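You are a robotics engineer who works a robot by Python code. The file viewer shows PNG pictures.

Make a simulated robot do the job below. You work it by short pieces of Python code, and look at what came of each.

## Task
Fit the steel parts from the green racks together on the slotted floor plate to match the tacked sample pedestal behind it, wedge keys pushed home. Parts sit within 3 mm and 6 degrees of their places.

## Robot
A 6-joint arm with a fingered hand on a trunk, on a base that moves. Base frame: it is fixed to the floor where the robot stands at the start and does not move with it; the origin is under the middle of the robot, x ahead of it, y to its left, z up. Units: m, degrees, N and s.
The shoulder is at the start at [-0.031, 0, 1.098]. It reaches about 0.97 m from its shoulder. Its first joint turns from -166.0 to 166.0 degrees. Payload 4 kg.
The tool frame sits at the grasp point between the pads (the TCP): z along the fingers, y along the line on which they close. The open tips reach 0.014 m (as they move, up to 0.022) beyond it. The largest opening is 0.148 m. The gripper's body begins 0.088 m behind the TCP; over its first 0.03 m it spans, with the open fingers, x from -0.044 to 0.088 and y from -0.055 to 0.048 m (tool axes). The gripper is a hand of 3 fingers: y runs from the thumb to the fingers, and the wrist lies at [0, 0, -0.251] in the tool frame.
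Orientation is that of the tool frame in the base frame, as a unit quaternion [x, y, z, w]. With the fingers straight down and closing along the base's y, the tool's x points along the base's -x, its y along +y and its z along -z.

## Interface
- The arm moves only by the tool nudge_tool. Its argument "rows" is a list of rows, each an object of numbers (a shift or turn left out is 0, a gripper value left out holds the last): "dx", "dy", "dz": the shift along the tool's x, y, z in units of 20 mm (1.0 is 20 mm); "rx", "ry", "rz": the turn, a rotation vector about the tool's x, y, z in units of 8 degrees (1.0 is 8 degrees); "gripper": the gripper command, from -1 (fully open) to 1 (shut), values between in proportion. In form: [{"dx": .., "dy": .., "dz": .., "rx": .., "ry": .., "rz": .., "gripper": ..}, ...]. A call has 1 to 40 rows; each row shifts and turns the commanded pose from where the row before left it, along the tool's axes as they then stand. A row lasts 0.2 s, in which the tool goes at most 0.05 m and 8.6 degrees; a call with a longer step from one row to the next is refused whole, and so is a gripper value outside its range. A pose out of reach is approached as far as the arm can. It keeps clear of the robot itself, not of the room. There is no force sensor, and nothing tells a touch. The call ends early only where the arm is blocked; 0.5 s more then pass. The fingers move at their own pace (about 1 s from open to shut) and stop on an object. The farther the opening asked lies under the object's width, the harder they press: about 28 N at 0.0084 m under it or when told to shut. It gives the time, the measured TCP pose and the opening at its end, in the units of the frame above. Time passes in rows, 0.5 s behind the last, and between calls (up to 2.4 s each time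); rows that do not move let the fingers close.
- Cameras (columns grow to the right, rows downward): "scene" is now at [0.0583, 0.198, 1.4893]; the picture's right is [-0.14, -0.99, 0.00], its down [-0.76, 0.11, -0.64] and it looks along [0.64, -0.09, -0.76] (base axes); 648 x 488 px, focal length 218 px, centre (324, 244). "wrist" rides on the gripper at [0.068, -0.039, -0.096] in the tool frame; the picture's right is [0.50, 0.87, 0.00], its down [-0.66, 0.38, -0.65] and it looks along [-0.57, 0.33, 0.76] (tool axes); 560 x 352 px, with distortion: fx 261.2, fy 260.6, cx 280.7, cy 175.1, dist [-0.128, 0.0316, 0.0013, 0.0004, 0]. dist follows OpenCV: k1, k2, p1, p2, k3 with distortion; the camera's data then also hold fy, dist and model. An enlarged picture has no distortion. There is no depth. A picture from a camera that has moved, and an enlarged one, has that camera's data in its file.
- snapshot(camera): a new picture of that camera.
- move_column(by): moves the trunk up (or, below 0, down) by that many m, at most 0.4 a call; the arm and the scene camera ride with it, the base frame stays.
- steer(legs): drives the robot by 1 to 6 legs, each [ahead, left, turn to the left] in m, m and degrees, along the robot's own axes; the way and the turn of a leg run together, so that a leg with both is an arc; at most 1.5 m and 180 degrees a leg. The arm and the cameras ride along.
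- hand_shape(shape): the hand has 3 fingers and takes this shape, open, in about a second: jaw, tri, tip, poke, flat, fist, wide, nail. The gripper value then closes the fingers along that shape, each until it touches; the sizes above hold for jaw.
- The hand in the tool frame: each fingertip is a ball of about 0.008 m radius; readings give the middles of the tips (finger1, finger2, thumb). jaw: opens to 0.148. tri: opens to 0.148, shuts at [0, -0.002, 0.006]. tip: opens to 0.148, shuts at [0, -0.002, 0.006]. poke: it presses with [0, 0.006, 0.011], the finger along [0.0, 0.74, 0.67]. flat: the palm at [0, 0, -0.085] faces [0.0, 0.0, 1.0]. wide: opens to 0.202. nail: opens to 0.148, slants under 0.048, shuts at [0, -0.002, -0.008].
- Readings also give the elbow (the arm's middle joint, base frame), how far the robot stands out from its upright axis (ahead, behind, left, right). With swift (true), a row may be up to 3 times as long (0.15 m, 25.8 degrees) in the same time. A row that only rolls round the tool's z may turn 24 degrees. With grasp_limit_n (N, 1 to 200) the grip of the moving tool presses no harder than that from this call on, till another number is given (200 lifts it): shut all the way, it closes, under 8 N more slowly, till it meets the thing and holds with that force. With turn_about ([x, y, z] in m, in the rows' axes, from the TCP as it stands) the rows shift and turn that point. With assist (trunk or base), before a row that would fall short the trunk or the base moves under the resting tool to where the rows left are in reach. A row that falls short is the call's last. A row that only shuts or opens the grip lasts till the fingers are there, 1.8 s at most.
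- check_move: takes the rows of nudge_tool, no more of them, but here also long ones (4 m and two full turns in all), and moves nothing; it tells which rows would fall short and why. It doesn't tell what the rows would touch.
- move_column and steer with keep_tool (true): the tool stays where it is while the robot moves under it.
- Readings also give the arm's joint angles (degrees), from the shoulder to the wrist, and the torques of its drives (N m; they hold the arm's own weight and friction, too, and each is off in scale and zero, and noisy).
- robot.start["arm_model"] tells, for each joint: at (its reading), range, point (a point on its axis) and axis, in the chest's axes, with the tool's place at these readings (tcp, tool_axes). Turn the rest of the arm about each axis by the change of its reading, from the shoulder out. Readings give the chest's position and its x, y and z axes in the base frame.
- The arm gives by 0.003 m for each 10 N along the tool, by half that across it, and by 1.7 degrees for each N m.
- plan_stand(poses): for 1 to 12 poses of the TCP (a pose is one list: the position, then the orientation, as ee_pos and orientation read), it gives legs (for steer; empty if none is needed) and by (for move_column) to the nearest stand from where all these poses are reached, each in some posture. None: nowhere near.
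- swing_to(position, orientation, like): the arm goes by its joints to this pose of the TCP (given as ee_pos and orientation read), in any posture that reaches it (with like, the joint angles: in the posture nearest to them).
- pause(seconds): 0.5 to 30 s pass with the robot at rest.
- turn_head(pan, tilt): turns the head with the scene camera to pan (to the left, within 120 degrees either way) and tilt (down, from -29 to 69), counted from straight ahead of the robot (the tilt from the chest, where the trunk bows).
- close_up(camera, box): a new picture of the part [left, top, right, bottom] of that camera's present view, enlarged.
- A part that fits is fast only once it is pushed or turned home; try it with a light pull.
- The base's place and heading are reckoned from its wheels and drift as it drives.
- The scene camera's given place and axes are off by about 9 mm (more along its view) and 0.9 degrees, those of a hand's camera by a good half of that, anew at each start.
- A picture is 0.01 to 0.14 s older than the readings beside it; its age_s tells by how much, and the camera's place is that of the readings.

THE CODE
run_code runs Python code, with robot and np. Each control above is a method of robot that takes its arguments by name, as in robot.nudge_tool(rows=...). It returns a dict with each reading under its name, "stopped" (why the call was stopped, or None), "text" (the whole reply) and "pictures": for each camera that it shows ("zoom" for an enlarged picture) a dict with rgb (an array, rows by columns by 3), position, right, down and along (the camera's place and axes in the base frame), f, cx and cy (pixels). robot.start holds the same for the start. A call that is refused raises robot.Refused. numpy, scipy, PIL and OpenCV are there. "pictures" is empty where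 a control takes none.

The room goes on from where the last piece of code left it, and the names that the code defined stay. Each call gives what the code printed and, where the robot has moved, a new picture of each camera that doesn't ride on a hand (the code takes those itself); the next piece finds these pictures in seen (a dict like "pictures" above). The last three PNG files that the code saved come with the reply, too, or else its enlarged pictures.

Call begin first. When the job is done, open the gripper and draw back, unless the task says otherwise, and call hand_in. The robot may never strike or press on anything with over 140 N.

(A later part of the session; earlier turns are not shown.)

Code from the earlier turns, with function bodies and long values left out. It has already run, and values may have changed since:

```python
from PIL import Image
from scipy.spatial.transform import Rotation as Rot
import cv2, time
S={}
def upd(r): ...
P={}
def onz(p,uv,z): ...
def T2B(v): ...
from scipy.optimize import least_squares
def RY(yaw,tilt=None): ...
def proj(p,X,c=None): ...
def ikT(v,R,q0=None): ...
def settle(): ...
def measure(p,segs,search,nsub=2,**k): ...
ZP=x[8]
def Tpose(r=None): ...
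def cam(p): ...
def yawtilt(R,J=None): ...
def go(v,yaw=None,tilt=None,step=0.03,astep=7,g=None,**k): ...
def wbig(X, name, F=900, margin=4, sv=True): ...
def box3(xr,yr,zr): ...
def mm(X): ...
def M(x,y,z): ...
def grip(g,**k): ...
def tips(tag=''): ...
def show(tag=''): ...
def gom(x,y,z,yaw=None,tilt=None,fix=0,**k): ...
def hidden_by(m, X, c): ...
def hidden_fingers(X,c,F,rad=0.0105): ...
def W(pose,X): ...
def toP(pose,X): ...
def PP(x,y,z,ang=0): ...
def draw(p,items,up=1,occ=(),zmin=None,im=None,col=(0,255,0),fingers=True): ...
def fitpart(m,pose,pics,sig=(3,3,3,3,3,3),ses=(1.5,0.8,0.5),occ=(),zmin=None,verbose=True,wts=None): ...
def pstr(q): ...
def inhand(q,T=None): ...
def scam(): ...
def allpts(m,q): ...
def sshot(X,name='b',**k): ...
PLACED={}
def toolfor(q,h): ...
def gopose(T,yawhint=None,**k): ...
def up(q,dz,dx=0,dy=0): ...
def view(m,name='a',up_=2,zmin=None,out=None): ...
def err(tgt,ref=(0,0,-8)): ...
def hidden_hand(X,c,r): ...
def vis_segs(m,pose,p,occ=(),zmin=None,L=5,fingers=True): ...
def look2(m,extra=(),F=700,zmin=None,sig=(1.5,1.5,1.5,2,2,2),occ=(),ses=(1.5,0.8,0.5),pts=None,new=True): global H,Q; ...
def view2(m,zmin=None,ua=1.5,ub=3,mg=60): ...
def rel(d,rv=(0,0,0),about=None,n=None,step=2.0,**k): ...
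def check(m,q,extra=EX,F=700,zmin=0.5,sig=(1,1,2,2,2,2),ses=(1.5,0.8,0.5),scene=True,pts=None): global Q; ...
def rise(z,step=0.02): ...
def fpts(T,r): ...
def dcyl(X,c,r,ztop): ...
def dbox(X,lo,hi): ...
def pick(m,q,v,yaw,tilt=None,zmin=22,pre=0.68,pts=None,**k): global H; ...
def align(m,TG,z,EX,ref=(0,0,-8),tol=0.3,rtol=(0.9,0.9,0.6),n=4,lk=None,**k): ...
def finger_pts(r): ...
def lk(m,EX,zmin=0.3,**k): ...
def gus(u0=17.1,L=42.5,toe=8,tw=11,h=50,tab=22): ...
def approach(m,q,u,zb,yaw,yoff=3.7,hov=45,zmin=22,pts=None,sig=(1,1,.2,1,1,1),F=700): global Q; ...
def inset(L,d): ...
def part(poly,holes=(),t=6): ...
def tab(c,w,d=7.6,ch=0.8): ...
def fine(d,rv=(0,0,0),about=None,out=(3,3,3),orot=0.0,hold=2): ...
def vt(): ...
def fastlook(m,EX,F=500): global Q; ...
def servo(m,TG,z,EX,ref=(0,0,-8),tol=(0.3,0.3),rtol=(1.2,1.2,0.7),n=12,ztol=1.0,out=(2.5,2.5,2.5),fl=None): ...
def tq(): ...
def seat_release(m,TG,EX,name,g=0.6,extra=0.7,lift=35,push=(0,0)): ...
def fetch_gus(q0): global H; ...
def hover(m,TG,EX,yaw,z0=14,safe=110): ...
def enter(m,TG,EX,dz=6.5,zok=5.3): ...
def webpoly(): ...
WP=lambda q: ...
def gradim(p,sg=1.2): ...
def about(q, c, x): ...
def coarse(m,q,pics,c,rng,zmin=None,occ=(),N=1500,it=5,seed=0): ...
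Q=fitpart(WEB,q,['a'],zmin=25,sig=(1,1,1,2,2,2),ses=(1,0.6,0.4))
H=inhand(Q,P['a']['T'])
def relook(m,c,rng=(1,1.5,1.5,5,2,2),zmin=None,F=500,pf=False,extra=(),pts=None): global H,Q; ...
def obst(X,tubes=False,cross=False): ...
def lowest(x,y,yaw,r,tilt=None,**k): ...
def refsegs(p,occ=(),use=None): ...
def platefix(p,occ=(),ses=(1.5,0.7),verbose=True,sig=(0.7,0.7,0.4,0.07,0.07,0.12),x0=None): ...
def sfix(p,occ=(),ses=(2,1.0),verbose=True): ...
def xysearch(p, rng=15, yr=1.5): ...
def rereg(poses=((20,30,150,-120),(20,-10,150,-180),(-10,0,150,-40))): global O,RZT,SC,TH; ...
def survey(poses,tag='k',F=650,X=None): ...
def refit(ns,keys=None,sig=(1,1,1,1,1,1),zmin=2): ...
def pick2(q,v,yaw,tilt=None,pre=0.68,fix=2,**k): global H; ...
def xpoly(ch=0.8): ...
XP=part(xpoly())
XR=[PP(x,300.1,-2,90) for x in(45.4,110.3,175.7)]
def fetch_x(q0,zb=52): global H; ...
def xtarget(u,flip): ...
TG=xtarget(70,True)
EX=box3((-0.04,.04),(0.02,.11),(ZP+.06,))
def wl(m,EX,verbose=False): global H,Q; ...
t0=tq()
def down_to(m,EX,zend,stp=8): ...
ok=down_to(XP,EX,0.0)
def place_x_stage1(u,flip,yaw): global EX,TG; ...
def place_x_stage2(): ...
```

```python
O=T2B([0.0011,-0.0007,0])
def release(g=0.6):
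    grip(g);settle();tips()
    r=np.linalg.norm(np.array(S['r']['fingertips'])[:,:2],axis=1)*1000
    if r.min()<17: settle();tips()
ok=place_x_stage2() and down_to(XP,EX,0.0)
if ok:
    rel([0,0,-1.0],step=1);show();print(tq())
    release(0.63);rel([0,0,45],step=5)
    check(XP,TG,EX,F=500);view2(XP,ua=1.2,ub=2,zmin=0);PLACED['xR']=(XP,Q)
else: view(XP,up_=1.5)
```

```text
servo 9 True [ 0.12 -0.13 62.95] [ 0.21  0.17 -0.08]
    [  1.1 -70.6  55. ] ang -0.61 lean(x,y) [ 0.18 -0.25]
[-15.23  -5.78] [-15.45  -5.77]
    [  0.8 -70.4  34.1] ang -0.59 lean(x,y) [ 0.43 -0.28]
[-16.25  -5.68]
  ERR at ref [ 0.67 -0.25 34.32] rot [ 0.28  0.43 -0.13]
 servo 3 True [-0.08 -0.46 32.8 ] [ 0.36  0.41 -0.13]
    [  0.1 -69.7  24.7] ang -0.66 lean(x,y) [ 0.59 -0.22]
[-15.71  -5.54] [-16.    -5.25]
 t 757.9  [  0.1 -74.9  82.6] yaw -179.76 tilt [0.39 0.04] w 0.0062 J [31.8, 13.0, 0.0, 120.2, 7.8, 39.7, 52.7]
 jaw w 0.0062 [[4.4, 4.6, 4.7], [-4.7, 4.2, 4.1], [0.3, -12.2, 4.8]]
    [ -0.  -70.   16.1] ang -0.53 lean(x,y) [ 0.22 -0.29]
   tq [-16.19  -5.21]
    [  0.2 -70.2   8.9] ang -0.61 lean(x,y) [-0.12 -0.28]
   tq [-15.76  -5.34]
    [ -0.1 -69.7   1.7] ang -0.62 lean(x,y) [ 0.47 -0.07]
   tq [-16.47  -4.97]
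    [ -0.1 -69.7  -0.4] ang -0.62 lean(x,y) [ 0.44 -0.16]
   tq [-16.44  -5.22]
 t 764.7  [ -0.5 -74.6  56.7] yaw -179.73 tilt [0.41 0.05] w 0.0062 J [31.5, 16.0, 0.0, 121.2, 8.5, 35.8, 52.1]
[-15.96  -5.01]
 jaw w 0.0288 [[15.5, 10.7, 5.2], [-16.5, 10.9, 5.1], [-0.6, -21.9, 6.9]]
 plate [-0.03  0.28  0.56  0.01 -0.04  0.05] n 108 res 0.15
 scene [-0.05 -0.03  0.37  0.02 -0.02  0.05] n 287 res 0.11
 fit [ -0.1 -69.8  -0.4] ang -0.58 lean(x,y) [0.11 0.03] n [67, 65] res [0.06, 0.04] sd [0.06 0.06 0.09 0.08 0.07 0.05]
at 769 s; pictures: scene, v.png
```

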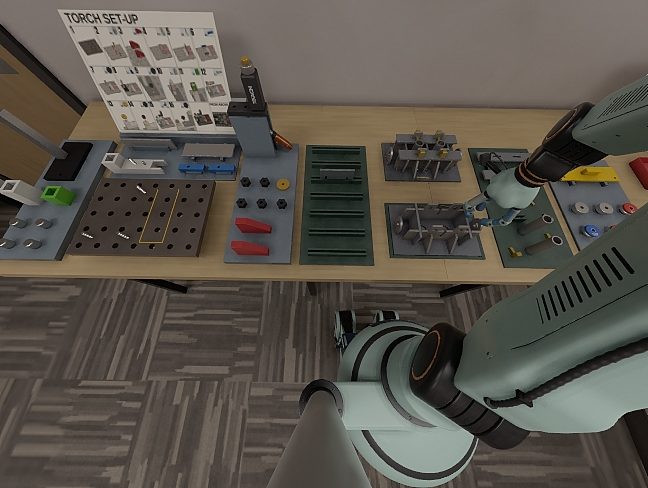

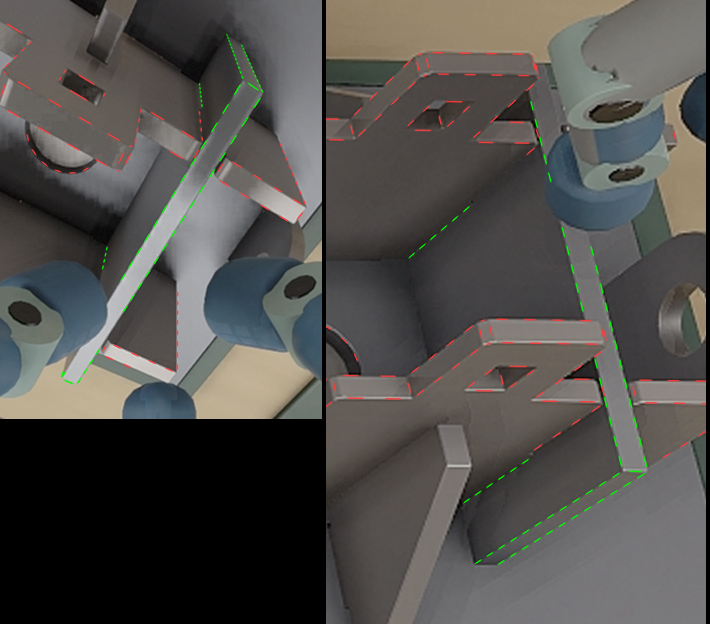

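```python
rise(150);grip(0.54);gom(100,200,160,-90)
q0=XR[2];tl=[0,-20,0];R=RY(-90,tl)
def gp(q): return W(q,(0,0,51.5))[0]+R.apply([0,0.0033,-0.006])
v=gp(q0);print(ikT(v,R));go(v+[0,0,0.08],-90,tl);gom(*(mm(v)+[0,0,35]),-90,tl,fix=1);settle();show()
wbig(allpts(XP,q0),'a',500,sv=False);g=fitpart(XP,q0,['a'],zmin=22,sig=(2,2,.3,1,1,1));v=gp(g);print(mm(v))
assert np.linalg.norm(g[0]-q0[0])<0.003
pick2(g,v,-90,tl)
rel([0,0,8],step=2);tips();relook(XP,(0,0,52),rng=(1,2.5,2,6,2,2),F=600,zmin=22)
rel([0,0,22],step=4);tips();relook(XP,(0,0,52),rng=(1,2.5,2,12,2,2),F=600);view(XP,up_=1.5);show()
```

```text
(array([-20.7,  24.2,   0. , 108.2, -26.8,  22.6,  43.7]), 0.0)
 t 777.4  [177.5 299.9  91.6] yaw -89.88 tilt [  0.1  -20.05] w 0.0346 J [-20.8, 20.6, 0.0, 107.1, -22.6, 26.8, 39.1]
 fit [176.2 299.9  -2.1] ang 89.92 lean(x,y) [-0.12 -0.08] n [53] res [0.04] sd [0.21 0.43 0.21 0.38 0.18 0.12]
[177.2 299.9  56.2]
at grasp t 779.9  [178.6 300.8  56.9] yaw -90.30 tilt [  0.08 -19.98] w 0.0346 J [-20.6, 24.3, 0.0, 107.8, -26.2, 22.8, 43.4]
 jaw w 0.0067 [[4.8, 2.6, 5.9], [-4.4, 2.8, 4.5], [0.3, -13.3, 4.8]]
 jaw w 0.0071 [[4.8, 2.6, 5.9], [-4.1, 4.2, 5.1], [0.3, -13.3, 4.8]]
 coarse [-0.5   1.01 -1.09 -0.99  0.37  0.02] score 0.86
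 fit [176.4 299.    5.7] ang 90.16 lean(x,y) [-1.71 -0.05] n [65] res [0.03] sd [0.18 0.23 0.17 0.19 0.13 0.1 ]
 H [ -1.1 -21.   54.1]
 jaw w 0.0072 [[4.8, 2.6, 5.9], [-5.4, 3.1, 4.5], [0.3, -13.3, 4.8]]
 coarse [ -0.17  -0.18  -0.43 -10.31   0.04  -0.5 ] score 0.88
 fit [186.  299.7  30.1] ang 89.61 lean(x,y) [-12.19  -0.08] n [99] res [0.03] sd [0.07 0.05 0.14 0.05 0.07 0.04]
 H [ -1.1 -11.9  56.5]
 t 785.6  [177.8 300.6  87.3] yaw -90.40 tilt [  0.07 -19.99] w 0.0072 J [-20.8, 21.1, 0.0, 107.1, -22.9, 26.4, 40.0]
at 786 s; pictures: scene, a.png
```

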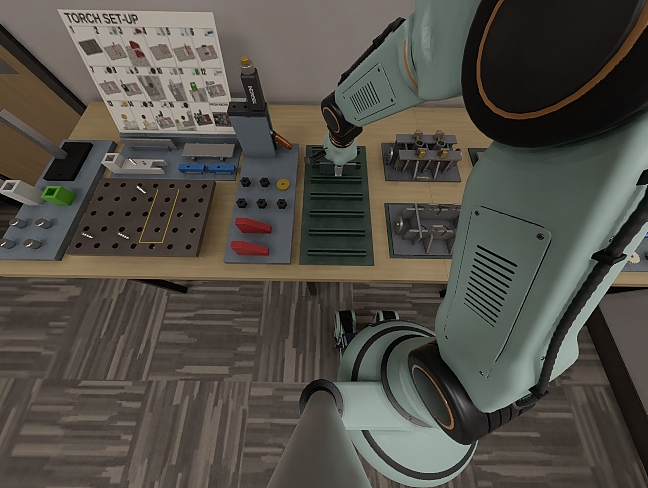

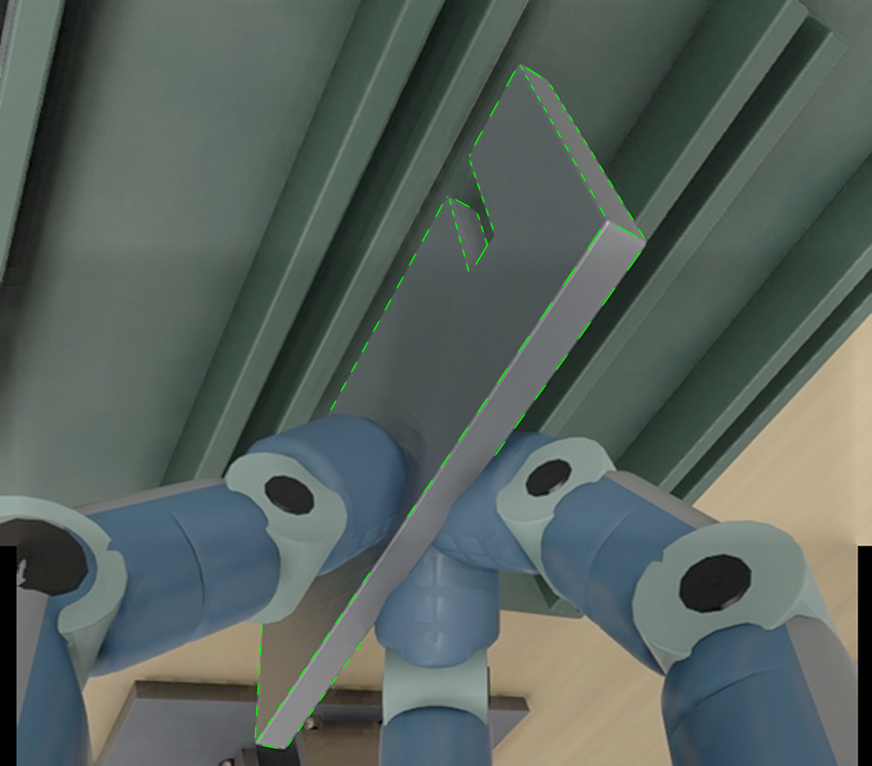

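```python
rel([0,0,90],step=9);gom(150,290,180,-90,[0,-4,0],step=0.01,astep=3);settle();tips()
relook(XP,(0,0,52),rng=(1,2.5,2,12,2,2),F=600)
place_x_stage1(0,True,0)
```

```text
jaw w 0.0072 [[4.8, 2.6, 5.9], [-5.4, 3.1, 4.5], [0.3, -13.3, 4.8]]
 coarse [-0.2  -0.11 -0.23 -1.42 -0.02 -0.06] score 0.82
 fit [142.1 288.8 123.1] ang 90.27 lean(x,y) [ 2.82 -0.2 ] n [96] res [0.03] sd [0.08 0.05 0.15 0.05 0.08 0.04]
 H [ -1.  -10.8  56.7]
[ 0.2 -0.1 -0.2] ang 179.54 lean(x,y) [0. 0.]
 t 798.2  [  0.8   5.5 129.4] yaw -0.50 tilt [ 6.47 -0.53] w 0.0072 J [25.3, 4.6, 0.0, 122.5, 13.4, 47.9, -123.4]
 jaw w 0.0072 [[4.8, 2.6, 5.9], [-5.4, 3.1, 4.5], [0.3, -13.3, 4.8]]
 plate [ 0.55 -0.16  0.2  -0.02  0.04  0.06] n 142 res 0.12
 coarse [-0.08 -0.01 -0.09 -2.79 -0.2   0.01] score 0.78
 fit [ 2.4  3.3 72. ] ang 179.66 lean(x,y) [-0.01 -2.54] n [94] res [0.05] sd [0.08 0.05 0.15 0.05 0.08 0.04]
 H [-0.7 -8.4 57.1]
  ERR at ref [ 2.23  3.43 72.17] rot [ 2.54 -0.01  0.12]
 plate [ 0.55 -0.16  0.2  -0.01  0.04  0.06] n 145 res 0.12
 scene [ 0.02 -0.16  0.55  0.   -0.03  0.03] n 225 res 0.1
 fit [ 2.3  3.2 72.2] ang 179.71 lean(x,y) [ 0.11 -2.53] n [94, 98] res [0.06, 0.09] sd [0.03 0.03 0.05 0.04 0.05 0.03]
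  ERR at ref [ 2.1   3.33 72.41] rot [2.53 0.11 0.16]
at 798 s; pictures: scene, v.png
```

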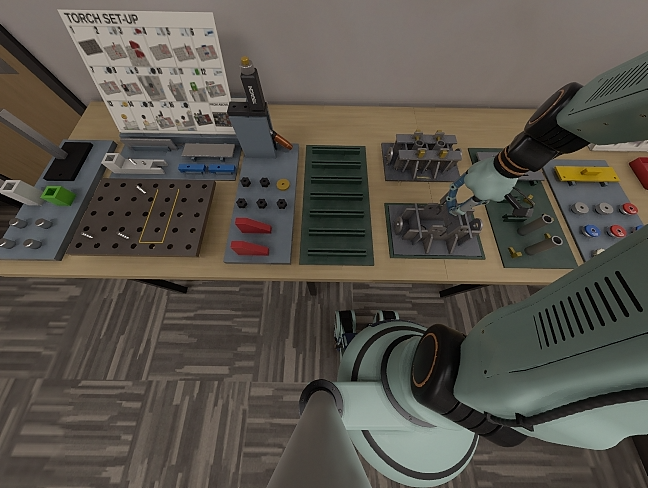

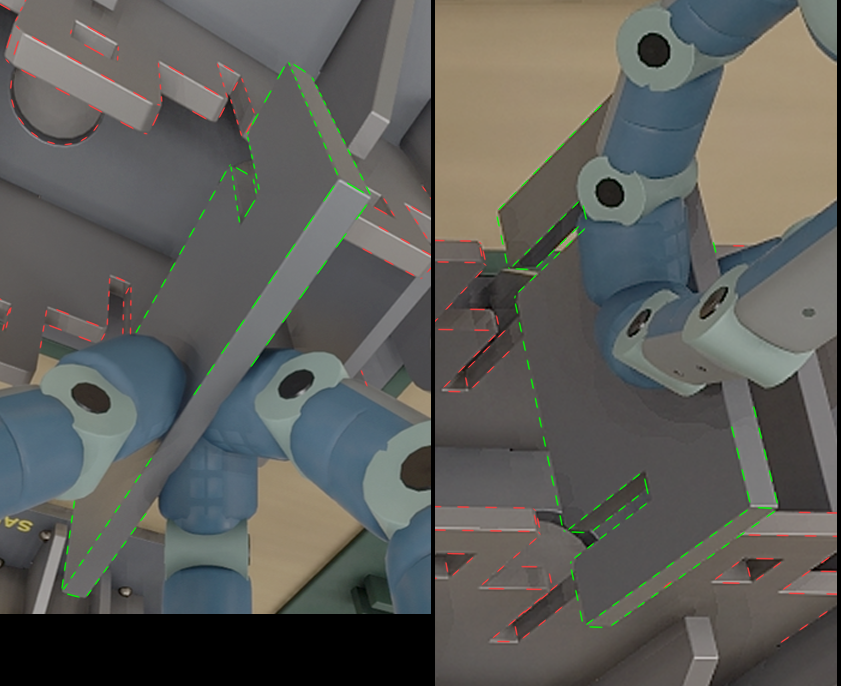

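```python
rel([-2.1,-3.3,-4],[-3.2,0,0],W(Q,(0,0,0)));relook(XP,(0,0,52),pf=True,extra=EX,F=500);err(TG,(0,0,0))
ok=place_x_stage2();print(ok)
def fp_now(T):
    t,R=Tpose();F=R.inv().apply(finger_pts(S['r'])-t);return (T[0]+T[1].apply(F))*1000-[0,0,ZP*1000]
t,R=Tpose();c=W(Q,(0,0,52))[0];z0=mm(Q[0])[2];y,tl=yawtilt(R)
for a in(0,5,10,15,20):
    Ra=Rot.from_euler('x',a,degrees=True)
    print(a,tl[0]+a,[(z,round(obst(fp_now((c+Ra.apply(t-c)+[0,0,(z-z0)/1000],Ra*R))),1),round(obst(fpts((c+Ra.apply(t-c)+[0,0,(z-z0)/1000],Ra*R),21)),1)) for z in(25,15,8,0)])
im=draw('a',[(XP,Q)],1.5)
for u in proj(P['a'],finger_pts(S['r'])): cv2.circle(im,tuple((u*1.5).astype(int).tolist()),2,(255,255,0),-1)
Image.fromarray(im).save('a.png')
```

```text
plate [ 0.31  0.21  0.24 -0.02  0.07  0.04] n 150 res 0.11
 coarse [-0.22 -0.06 -0.6  -0.25  0.05 -0.14] score 0.79
 fit [ 0.2 -0.2 68. ] ang 179.74 lean(x,y) [0.04 0.64] n [92] res [0.05] sd [0.08 0.05 0.16 0.05 0.08 0.04]
 H [-0.6 -8.3 57.1]
  ERR at ref [-0.02 -0.1  68.15] rot [-0.64  0.04  0.19]
 servo 3 True [-0.19  0.07 63.27] [-0.06  0.13  0.18]
    [ 0.4 -0.1 56.1] ang 179.72 lean(x,y) [0.08 0.01]
[-13.85  -5.69] [-13.96  -5.63]
    [ 0.3  0.  33.6] ang 179.71 lean(x,y) [ 0.14 -0.06]
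[-14.6   -5.24]
  ERR at ref [ 0.08  0.15 33.83] rot [0.06 0.14 0.17]
    [ 0.2  0.  26. ] ang 179.73 lean(x,y) [ 0.07 -0.03]
[-14.6   -5.24] [-14.82  -5.13]
 t 809.7  [-0.3  4.2 83.5] yaw -0.36 tilt [ 3.68 -0.54] w 0.0072 J [23.4, 8.8, 0.0, 126.0, 11.5, 38.5, -121.4]
 jaw w 0.0072 [[4.8, 2.6, 5.9], [-5.4, 3.1, 4.5], [0.3, -13.3, 4.8]]
True
0 3.6840180242581546 [(25, np.float64(8.6), np.float64(-1.3)), (15, np.float64(1.7), np.float64(-6.7)), (8, np.float64(-3.0), np.float64(-8.0)), (0, np.float64(-7.2), np.float64(-8.0))]
5 8.684018024258155 [(25, np.float64(10.3), np.float64(0.1)), (15, np.float64(3.8), np.float64(-4.5)), (8, np.float64(-0.4), np.float64(-6.4)), (0, np.float64(-3.9), np.float64(-7.7))]
10 13.684018024258155 [(25, np.float64(11.9), np.float64(1.5)), (15, np.float64(6.2), np.float64(-2.2)), (8, np.float64(2.6), np.float64(-3.6)), (0, np.float64(-0.3), np.float64(-4.6))]
15 18.684018024258155 [(25, np.float64(13.6), np.float64(2.9)), (15, np.float64(8.7), np.float64(0.1)), (8, np.float64(5.6), np.float64(-0.9)), (0, np.float64(3.3), np.float64(-1.2))]
20 23.684018024258155 [(25, np.float64(15.3), np.float64(4.2)), (15, np.float64(10.9), np.float64(2.3)), (8, np.float64(8.6), np.float64(1.7)), (0, np.float64(6.8), np.float64(1.7))]
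at 810 s; pictures: scene, a.png
```

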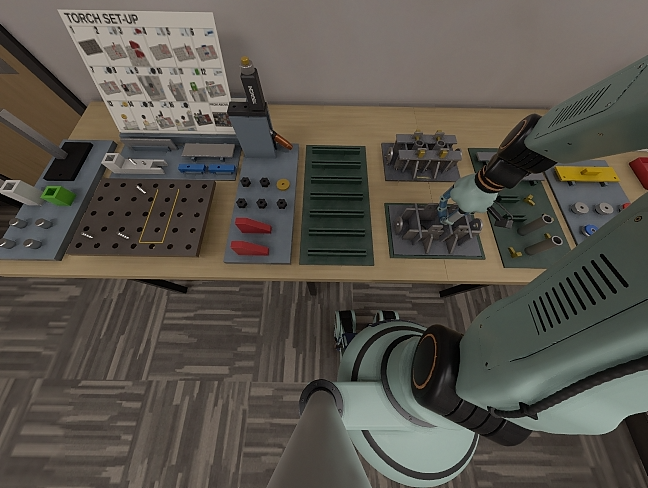

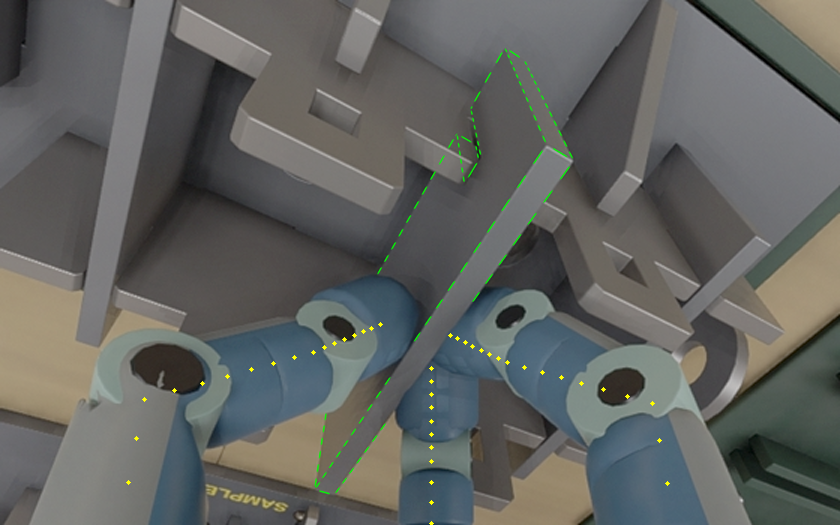

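```python
def tool_swing(ang,dz,axis='x'):
    global H
    q=Q;rv=[ang,0,0] if axis=='x' else [0,ang,0]
    rel([0,0,dz],rv,W(Q,(0,0,51.5)),n=max(4,int(abs(ang)/1.2)));H=inhand(up(q,dz));relook(XP,(0,0,52),pf=True,extra=EX,F=500,rng=(1,1.5,2,3,1.5,1),zmin=0.3);tips();print(tq());show()
rel([0,0,-7],step=1.5);wl(XP,EX,True)
tool_swing(9,-2);tool_swing(9.5,-2);view(XP,up_=1.5)
```

```text
[ 0.2 -0.2 18.5] ang 179.74 lean(x,y) [ 0.   -0.02]
 plate [ 0.55  0.04  0.42 -0.01  0.   -0.03] n 114 res 0.14
 coarse [ 0.59  0.41 -1.84 -3.9   0.09 -0.42] score 0.84
 fit [ 0.1  3.1 16.1] ang 179.52 lean(x,y) [-0.08 -4.61] n [76] res [0.04] sd [0.09 0.08 0.16 0.07 0.08 0.05]
 H [ -1.  -12.3  57.1]
 jaw w 0.0072 [[4.8, 2.6, 5.9], [-5.4, 3.1, 4.5], [0.3, -13.3, 4.8]]
[-14.92  -4.32]
 t 813.1  [-1.7  2.5 74. ] yaw -0.51 tilt [12.77 -0.36] w 0.0072 J [28.8, 12.9, 0.0, 123.5, 22.9, 44.0, -135.4]
 plate [ 0.49  0.17  0.27 -0.1   0.04  0.01] n 119 res 0.1
 coarse [ 0.24  0.05  1.86 -0.41 -0.05  0.2 ] score 0.85
 fit [ 0.2  3.3 16.1] ang 179.74 lean(x,y) [ 0.01 -4.76] n [80] res [0.06] sd [0.08 0.09 0.15 0.08 0.07 0.06]
 H [ -0.7 -19.4  54.6]
 jaw w 0.0078 [[4.9, 4.0, 4.8], [-5.2, 4.5, 4.9], [-0.6, -11.9, 4.1]]
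[-14.7   -3.39]
 t 815.0  [-1.3  0.9 73.8] yaw -0.47 tilt [21.77 -0.47] w 0.0078 J [33.5, 16.8, 0.0, 120.2, 30.1, 51.8, -144.9]
at 815 s; pictures: scene, a.png
```

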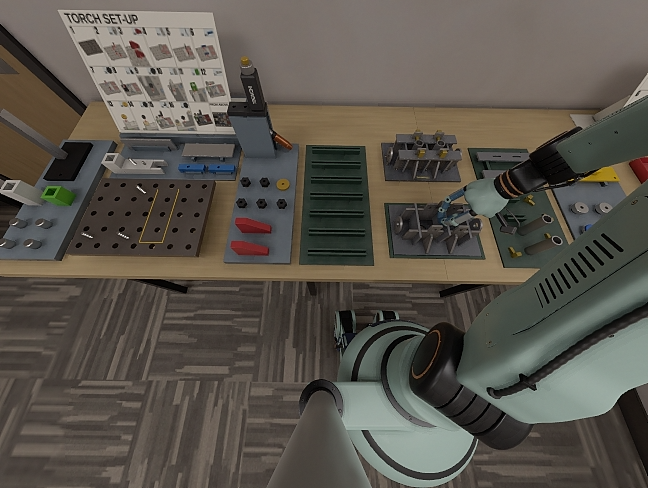

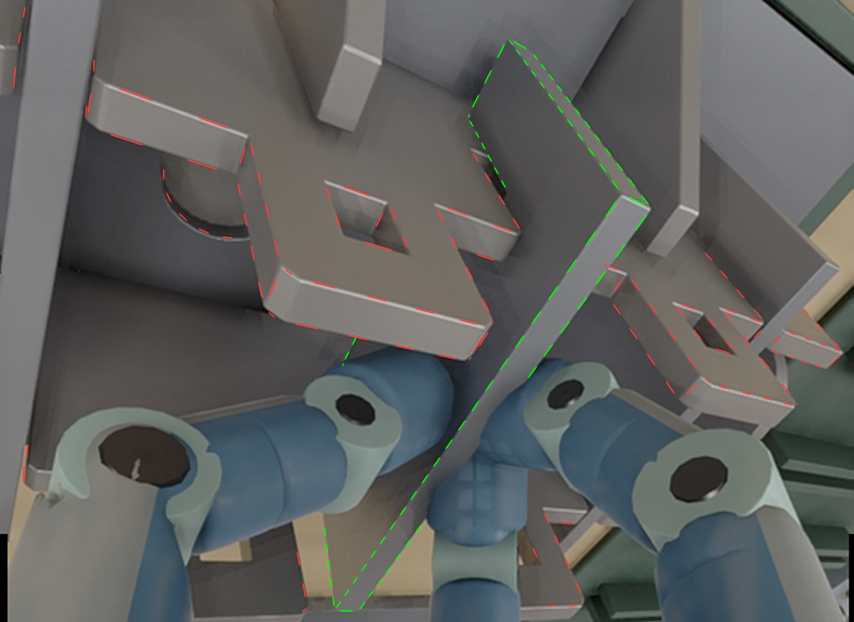

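```python
def rl(): relook(XP,(0,0,40),pf=True,extra=EX,F=500,rng=(1,1.5,3,4,1.5,1),zmin=0.3);print(tq());show()
rel([0,1.8,0],step=0.6);rl()
rel([0,0,-4],step=1);rl();tips()
```

```text
plate [ 0.16  0.2   0.13 -0.08  0.08 -0.02] n 125 res 0.11
 coarse [-0.02  0.11  0.01  0.   -0.02  0.02] score 0.85
 fit [ 0.3  3.2 15.8] ang 179.75 lean(x,y) [-0.01 -4.62] n [80] res [0.06] sd [0.08 0.09 0.16 0.09 0.07 0.06]
 H [ -0.7 -19.5  54.6]
[-14.56  -3.06]
 t 816.1  [-0.9  1.  73.6] yaw -0.43 tilt [21.69 -0.5 ] w 0.0078 J [33.4, 16.8, 0.0, 120.2, 30.1, 51.7, -144.9]
 plate [ 0.18 -0.21  0.29 -0.13  0.04 -0.02] n 119 res 0.09
 coarse [-0.21 -0.2  -0.53  0.99 -0.19  0.02] score 0.86
 fit [ 0.5  2.7 12.6] ang 179.74 lean(x,y) [-0.   -3.69] n [80] res [0.06] sd [0.08 0.09 0.15 0.09 0.07 0.06]
 H [ -0.8 -20.2  54.5]
[-14.21  -2.94]
 t 817.4  [-0.7  1.7 70.4] yaw -0.44 tilt [21.73 -0.45] w 0.0078 J [33.3, 17.2, 0.0, 120.3, 30.3, 51.3, -145.1]
 jaw w 0.0078 [[4.9, 4.0, 4.8], [-5.2, 4.5, 4.9], [-0.6, -11.9, 4.1]]
at 817 s; pictures: scene, 1242_zoom.png, 1244_zoom.png, 1245_zoom.png
```

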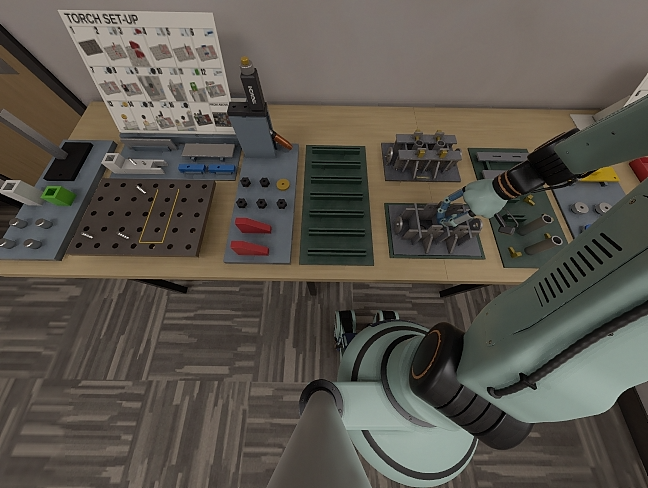

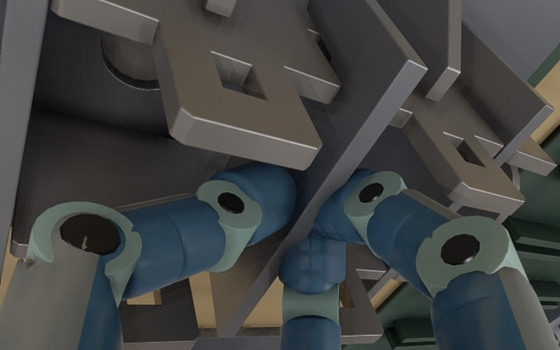

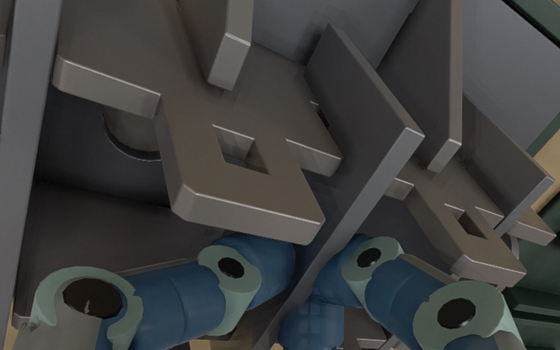

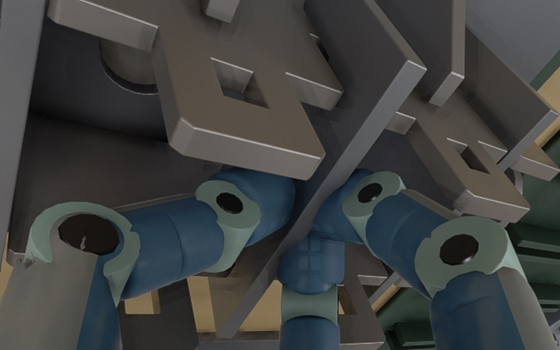

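```python
rel([0,0,-6],step=1);rl();print(obst(fp_now(Tpose())))
if mm(Q[0])[2]<9:
    rel([0,0,-(mm(Q[0])[2]+0.8)],step=1);rl();tips();print(obst(fp_now(Tpose())),[round(obst(fpts(Tpose(),r)),1) for r in(17,20,22)])
view(XP,up_=1.5)
```

```text
plate [ 0.41  0.03  0.3  -0.07  0.08  0.  ] n 113 res 0.15
 coarse [-0.26 -0.44 -0.67  1.04  0.24 -0.15] score 0.83
 fit [0.5 2.4 6.4] ang 179.70 lean(x,y) [ 0.02 -2.71] n [72] res [0.06] sd [0.08 0.1  0.16 0.1  0.07 0.06]
 H [ -0.8 -21.   54.4]
[-14.58  -2.92]
 t 819.1  [-0.9  1.8 64.3] yaw -0.45 tilt [21.73 -0.45] w 0.0079 J [33.2, 17.9, 0.0, 120.5, 30.7, 50.5, -145.6]
6.241032649217592
 plate [ 0.49  0.15  0.09 -0.05  0.04 -0.  ] n 116 res 0.11
 coarse [ 0.15  0.49  0.56  0.53 -0.38  0.31] score 0.86
 fit [ 0.3  1.6 -0.2] ang 179.88 lean(x,y) [ 0.2 -1.8] n [63] res [0.05] sd [0.14 0.26 0.15 0.2  0.1  0.09]
 H [ -0.5 -21.8  53.8]
[-14.95  -3.06]
 t 821.2  [-0.9  1.9 57.8] yaw -0.42 tilt [21.71 -0.42] w 0.0079 J [33.1, 18.7, 0.0, 120.7, 31.1, 49.6, -146.2]
 jaw w 0.0079 [[4.9, 4.0, 4.8], [-5.2, 4.5, 4.9], [-0.6, -11.9, 4.1]]
4.8234754185667 [np.float64(2.4), np.float64(1.4), np.float64(0.6)]
at 821 s; pictures: scene, a.png
```

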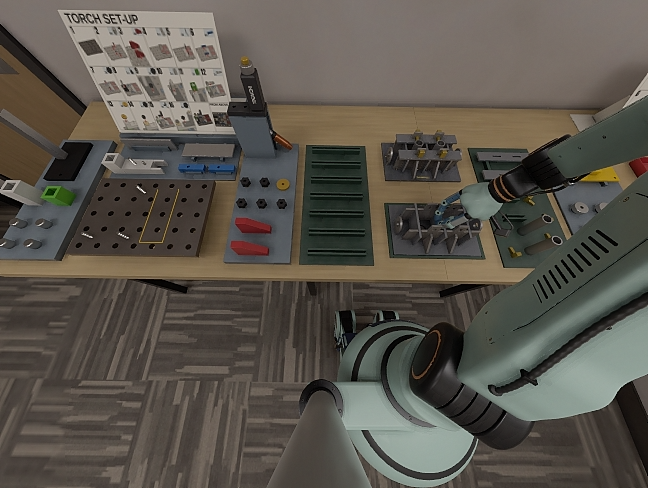

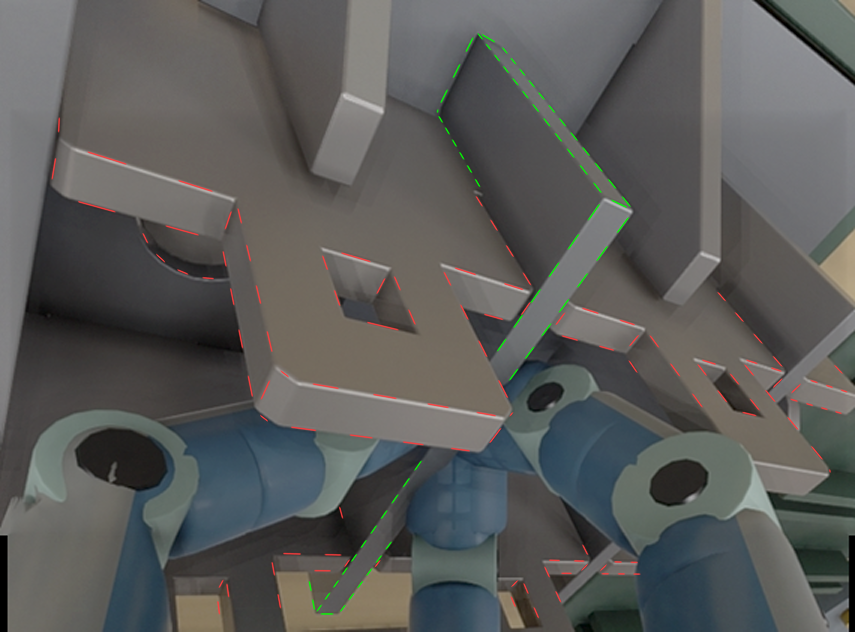

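```python
release(0.68);rel([0,0,60],step=4)
PLACED['xC']=(XP,Q)
rise(150);gom(0,0,160,0);grip(-1)
ns=survey([(-20,0,160,-30),(-10,60,160,-110),(0,-60,160,50)])
USE=['lug','g']
for n in ns: platefix(n,sig=(1,1,.4,.07,.07,.12))
refit(ns,['webF','webN','xL','xC','xR'],zmin=5)
USE=None
Image.fromarray(draw('k0',list(PLACED.values()),1.3,occ=list(PLACED.values()),zmin=1)).save('e1.png')
```

```text
jaw w 0.0235 [[16.3, 7.3, 5.2], [-16.8, 8.4, 5.6], [0.3, -19.7, 6.1]]
 plate [-0.07 -0.76 -1.51 -0.01  0.09  0.09] n 142 res 0.13
 plate [ 0.04 -0.49 -0.92  0.03  0.03  0.01] n 168 res 0.12
 plate [-0.12 -0.42 -1.34 -0.04 -0.01 -0.04] n 169 res 0.11
webF fit [34.9  0.2 -0.2] ang 89.82 lean(x,y) [-0.05  0.08] n [189, 176, 177] res [0.18, 0.12, 0.12] sd [0.04 0.04 0.04 0.04 0.03 0.01]
webN fit [-34.4   0.2   0.2] ang 89.87 lean(x,y) [-0.14  0.12] n [186, 159, 166] res [0.14, 0.17, 0.17] sd [0.05 0.03 0.04 0.03 0.04 0.01]
xL fit [ 0.3 69.8 -0.8] ang 179.73 lean(x,y) [-0.04  0.36] n [77, 75, 62] res [0.04, 0.05, 0.1] sd [0.04 0.07 0.03 0.07 0.05 0.03]
xC fit [ 0.1  1.5 -0.7] ang 179.89 lean(x,y) [-0.03 -1.43] n [72, 62, 66] res [0.07, 0.06, 0.07] sd [0.04 0.07 0.03 0.07 0.05 0.03]
xR fit [ -0.  -69.3  -0.7] ang -0.52 lean(x,y) [ 0.05 -0.35] n [79, 61, 78] res [0.06, 0.08, 0.03] sd [0.04 0.07 0.03 0.07 0.05 0.03]
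at 841 s; pictures: scene, e1.png
```

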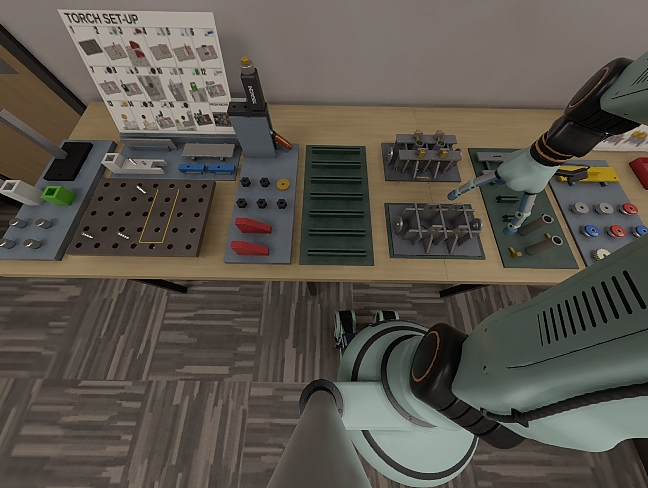

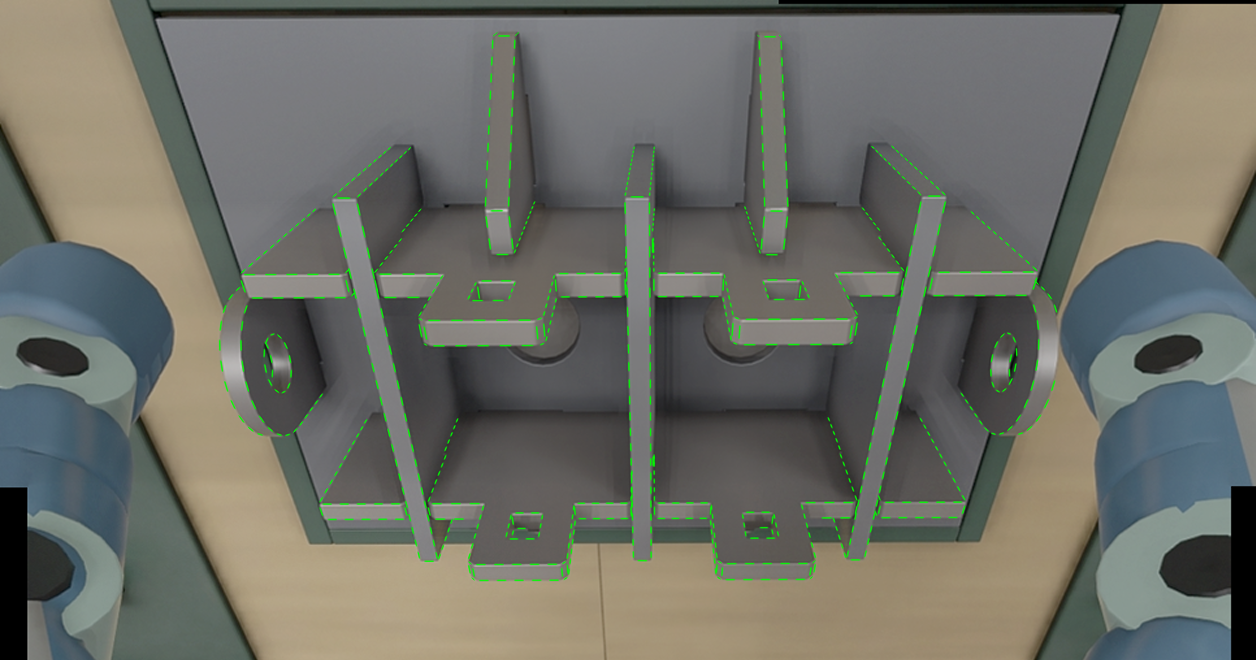

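```python
gom(0,80,180,-60)
r=upd(robot.steer(legs=[[0,-0.26,0]]));print(r['stopped'],r['robot x, y, heading']);settle();show()
rereg(((-20,0,170,-30),(0,60,170,-110),(0,-60,170,50)))
p=sshot(box3((-.08,.08),(-.12,.12),(ZP,)));x=sfix(p,ses=(4,2,1));SC=p['cam'];print(mm(SC[0]))
for v,y in [((0,35,85),0),((-68,-278,85),-90),((-80,-225,15),-90),((280,-300,22),-90),((280,-300,140),-90),((-30,0,70),90),((65,-35,85),90),((-65,-35,85),-90)]: print(v,y,ikT(M(*v),RY(y),[0,20,0,100,0,50,-90-y]))
```

```text
None [0.1839, 0.0478, -20.3]
 t 847.8  [  -0.8 -172.7  180.2] yaw -59.32 tilt [ 0.35 -0.54] w 0.1476 J [10.1, -5.0, 0.0, 123.9, 2.5, 51.9, -41.5]
 search (np.float64(0.7118607070987747), [np.float64(2.0), np.float64(1.0), 0, 0, 0, np.float64(0.0)])
 plate [ 1.79  1.13 -0.65  0.03  0.05  0.05] n 587 res 0.11
 plate [-0.88 -0.4  -0.2   0.11  0.   -0.09] n 568 res 0.1
 plate [-0.12  0.59 -0.73 -0.11  0.01  0.04] n 561 res 0.1
O [0.5275 0.0376 0.    ] -21.40522126916777 chest [-387.1 -120.3  245.3]
 scene [-0.3  -0.48 -0.9  -0.04 -0.05 -0.05] n 589 res 0.12
[-295.8   89.5  607.5]
(0, 35, 85) 0 (array([-23.9,   9.3,   0. , 125. ,  -5.9,  37.7, -61.1]), 0.0)
(-68, -278, 85) -90 (array([ 30.9,   2.9,   0. , 135.7,   8.1,  34.1, -36.7]), 0.0)
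(-80, -225, 15) -90 (array([ 21.9,  10.4,   0. , 143.7,  10.8,  18. , -31.3]), 0.0)
(280, -300, 22) -90 (array([ 16.8,  50.2,   0. ,  59.4,   2.9,  61.8, -17.3]), 0.0)
(280, -300, 140) -90 (array([ 17.2,  43.5,   0. ,  52.7,   2.7,  75.4, -17.1]), 0.0)
(-30, 0, 70) 90 (array([ -20.4,    6.5,    0. ,  133. ,   -5.8,   32.3, -154.3]), 0.0)
(65, -35, 85) 90 (array([ -11.2,   13.5,    0. ,  117.1,   -2.6,   40.7, -166.3]), 0.0)
(-65, -35, 85) -90 (array([-16.5,  -1. ,   0. , 140. ,  -4.7,  32.6,  20.9]), 0.0)
at 859 s; pictures: scene, 1295_zoom.png, 1296_zoom.png, 1297_zoom.png
```

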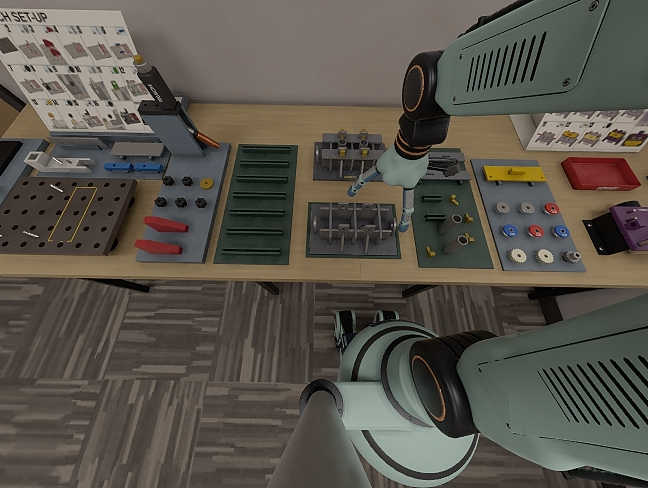

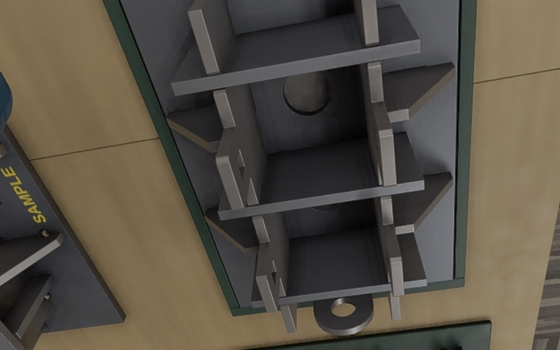

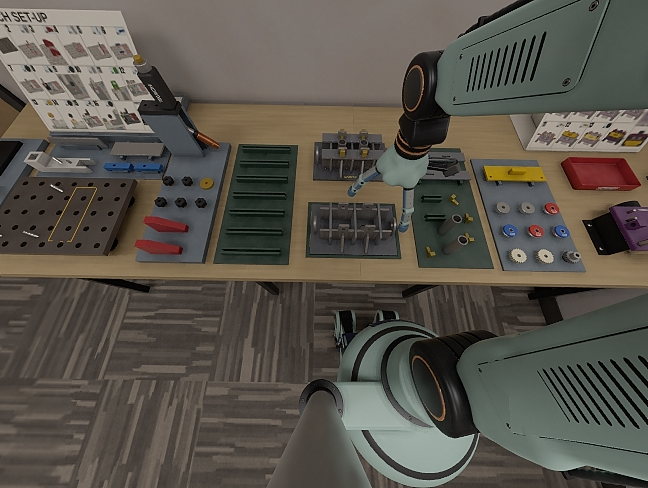

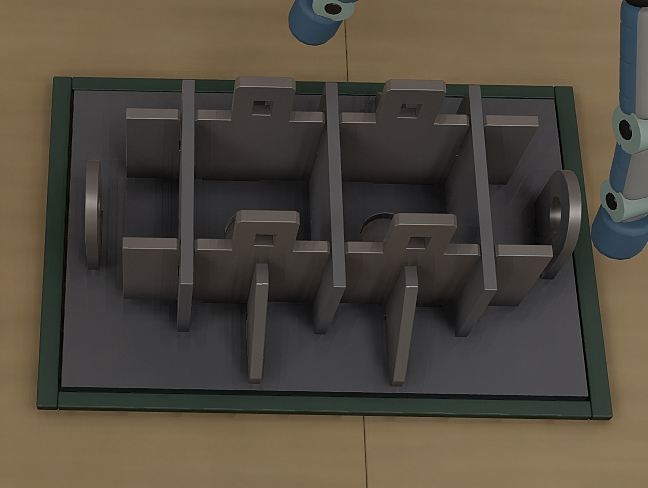

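```python
TL_=85.0
TUBE=dict(tube=True,t=26,loops=[np.array([(-13,0),(13,0),(13,TL_),(-13,TL_)],float)],E=[([x,y,z],[x,y,z],None,None) for x in(-13,13) for y in(-13,13) for z in(0,TL_)])
_hb=hidden_by
def hidden_by(m,X,c):
    if not m.get('tube'): return _hb(m,X,c)
    d=c-X;d/=np.linalg.norm(d,axis=1)[:,None];s=np.r_[np.arange(0.6,12,0.5),np.arange(12,140,1.0)];Q_=X[:,None]+s[None,:,None]*d[:,None]
    return ((np.hypot(Q_[...,0],Q_[...,1])<12.7)&(Q_[...,2]>0.2)&(Q_[...,2]<TL_-0.3)).any(1)
_vs2=vis_segs
def vis_segs(m,pose,p,occ=(),zmin=None,L=5,fingers=True):
    if not m.get('tube'): return _vs2(m,pose,p,occ,zmin,L,fingers)
    c=cam(p)[0];cp=toP(pose,c);A=[];B=[];ro=12.92;d=np.hypot(cp[0],cp[1]);a0=np.arctan2(cp[1],cp[0]);da=np.arccos(min(ro/d,1))
    def circ(r,z,a,b,n):
        an=np.linspace(a,b,n+1);Pp=np.c_[r*np.cos(an),r*np.sin(an),np.full(n+1,z)];A.extend(Pp[:-1]);B.extend(Pp[1:])
    circ(ro,TL_,0,2*np.pi,24);circ(10.0,TL_,0,2*np.pi,20);circ(ro,0.1,a0-da*0.9,a0+da*0.9,12)
    for s in(-1,1):
        zs=np.linspace(0,TL_,15);e=[ro*np.cos(a0+s*da),ro*np.sin(a0+s*da)]
        A.extend([[*e,z] for z in zs[:-1]]);B.extend([[*e,z] for z in zs[1:]])
    A=np.array(A);B=np.array(B);ok=np.ones(len(A),bool);r=p.get('r') or p.get('rr');F=finger_pts(r) if fingers else None
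    for s in(0.15,0.85):
        Xw=W(pose,A*(1-s)+B*s)
        if F is not None: ok&=~hidden_fingers(Xw,c,F,0.0095)
        if 'rr' in p: ok&=~hidden_hand(Xw,c,r)
        for m2,p2 in occ:
            if m2 is not m or np.linalg.norm(p2[0]-pose[0])>0.005: ok&=~hidden_by(m2,toP(p2,Xw),toP(p2,c))
        if zmin is not None: ok&=Xw[:,2]>ZP+zmin/1000
    return A[ok],B[ok]
gom(-10,-200,180,0);upd(robot.hand_shape(shape='tri'));grip(0.42);settle();tips()
tb=[PP(-4.3,-275.5,-2.2),PP(-68.4,-277.8,-2.2)]
def hover_tube(q0):
    global Q
    c=mm(q0[0]);gom(c[0],c[1],170,0);gom(c[0],c[1],112,0,step=0.015,fix=1);settle();show()
    wbig(allpts(TUBE,q0),'a',600,sv=False)
    q=coarse(TUBE,q0,['a'],(0,0,0),(3,3,0.01,0.01,0.01,0.01),N=600,it=3)
    Q=fitpart(TUBE,q,['a'],sig=(2,2,.5,.1,.1,.01));view(TUBE,up_=1.5);return Q
g=hover_tube(tb[0])
```

```text
tri w 0.0425 [[25.6, 14.2, 6.5], [-24.9, 13.2, 6.0], [0.6, -30.7, 5.6]]
 t 869.0  [  -3.6 -274.8  112.4] yaw -0.03 tilt [-0.01 -0.39] w 0.0425 J [25.9, 5.7, 0.0, 124.5, 6.0, 41.6, -119.4]
 coarse [ 0.24  0.55  0.   -0.01 -0.01 -0.01] score 0.71
 fit [  -5.2 -275.2   -0.8] ang -0.01 lean(x,y) [-0.05  0.08] n [60] res [0.13] sd [0.13 0.11 0.37 0.06 0.06 0.01]
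at 869 s; pictures: scene, a.png
```

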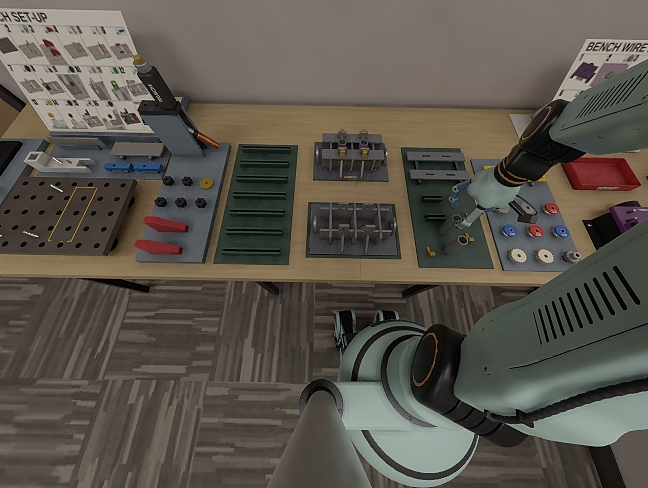

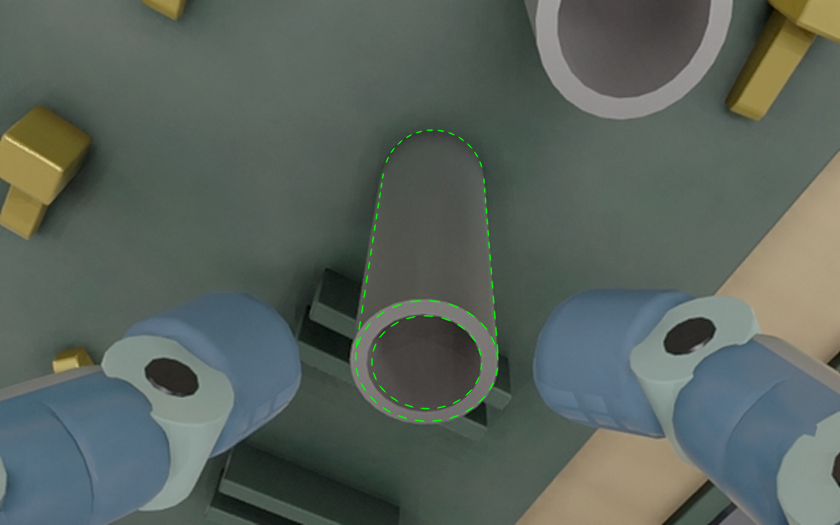

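```python
def circfit(p,c,z,r0,se=1.0,a=(0,360)):
    p=P[p];cc=np.array(c,float);r=r0
    for it in range(3):
        an=np.radians(np.linspace(a[0],a[1],49));X=np.array([M(cc[0]+r*np.cos(t),cc[1]+r*np.sin(t),z) for t in an])
        sc=p['f']/((X[0]-cam(p)[0])@cam(p)[1][:,2]*1000)
        I,U=measure(p,list(zip(X[:-1],X[1:])),max(1.5,se*sc),1);Y=np.array([mm(onz(p,u,ZP+z/1000)*1)[:2] for u in U])
        s=least_squares(lambda x:np.hypot(Y[:,0]-x[0],Y[:,1]-x[1])-x[2],[*cc,r],loss='cauchy',f_scale=0.12);cc=s.x[:2];r=s.x[2]
    return s.x.round(2),np.median(np.abs(s.fun)).round(2)
for n in('R3','R4','R5','a'): print(n,circfit(n,(-4.5,-275.5),82.8,13.3),circfit(n,(-4.5,-275.5),82.8,10.4))
for n in('s1','s3','s4'): print(n,circfit(n,(270.1,34.9),80.2,13.3),circfit(n,(270.1,34.9),80.2,10.4))
for n in('c13','c16','c19'): print(n,circfit(n,(0,35),0,13.8),circfit(n,(0,-35),0,13.8))
```

```text
R3 (array([  -4.16, -275.89,   13.43]), np.float64(0.03)) (array([  -4.16, -275.9 ,   10.36]), np.float64(0.02))
R4 (array([  -3.6 , -275.49,   13.46]), np.float64(0.03)) (array([  -3.59, -275.49,   10.44]), np.float64(0.03))
R5 (array([  -4.95, -275.49,   13.52]), np.float64(0.03)) (array([  -4.97, -275.48,   10.34]), np.float64(0.03))
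a (array([  -4.  , -274.96,   13.45]), np.float64(0.02)) (array([  -3.99, -274.97,   10.44]), np.float64(0.03))
s1 (array([270.66,  34.56,  13.45]), np.float64(0.04)) (array([270.67,  34.56,  10.41]), np.float64(0.03))
s3 (array([270.15,  33.61,  13.49]), np.float64(0.05)) (array([270.15,  33.63,  10.42]), np.float64(0.02))
s4 (array([269.91,  34.53,  13.42]), np.float64(0.04)) (array([269.88,  34.54,  10.33]), np.float64(0.03))
c13 (array([-0.06, 34.98, 13.88]), np.float64(0.04)) (array([ -0.03, -34.98,  13.85]), np.float64(0.08))
c16 (array([-0.19, 35.11, 13.9 ]), np.float64(0.06)) (array([ -0.11, -35.23,  13.52]), np.float64(0.09))
c19 (array([-0.1 , 34.94, 13.88]), np.float64(0.04)) (array([ -0.11, -34.99,  13.91]), np.float64(0.06))
at 869 s; pictures: none, as the robot has not moved
```

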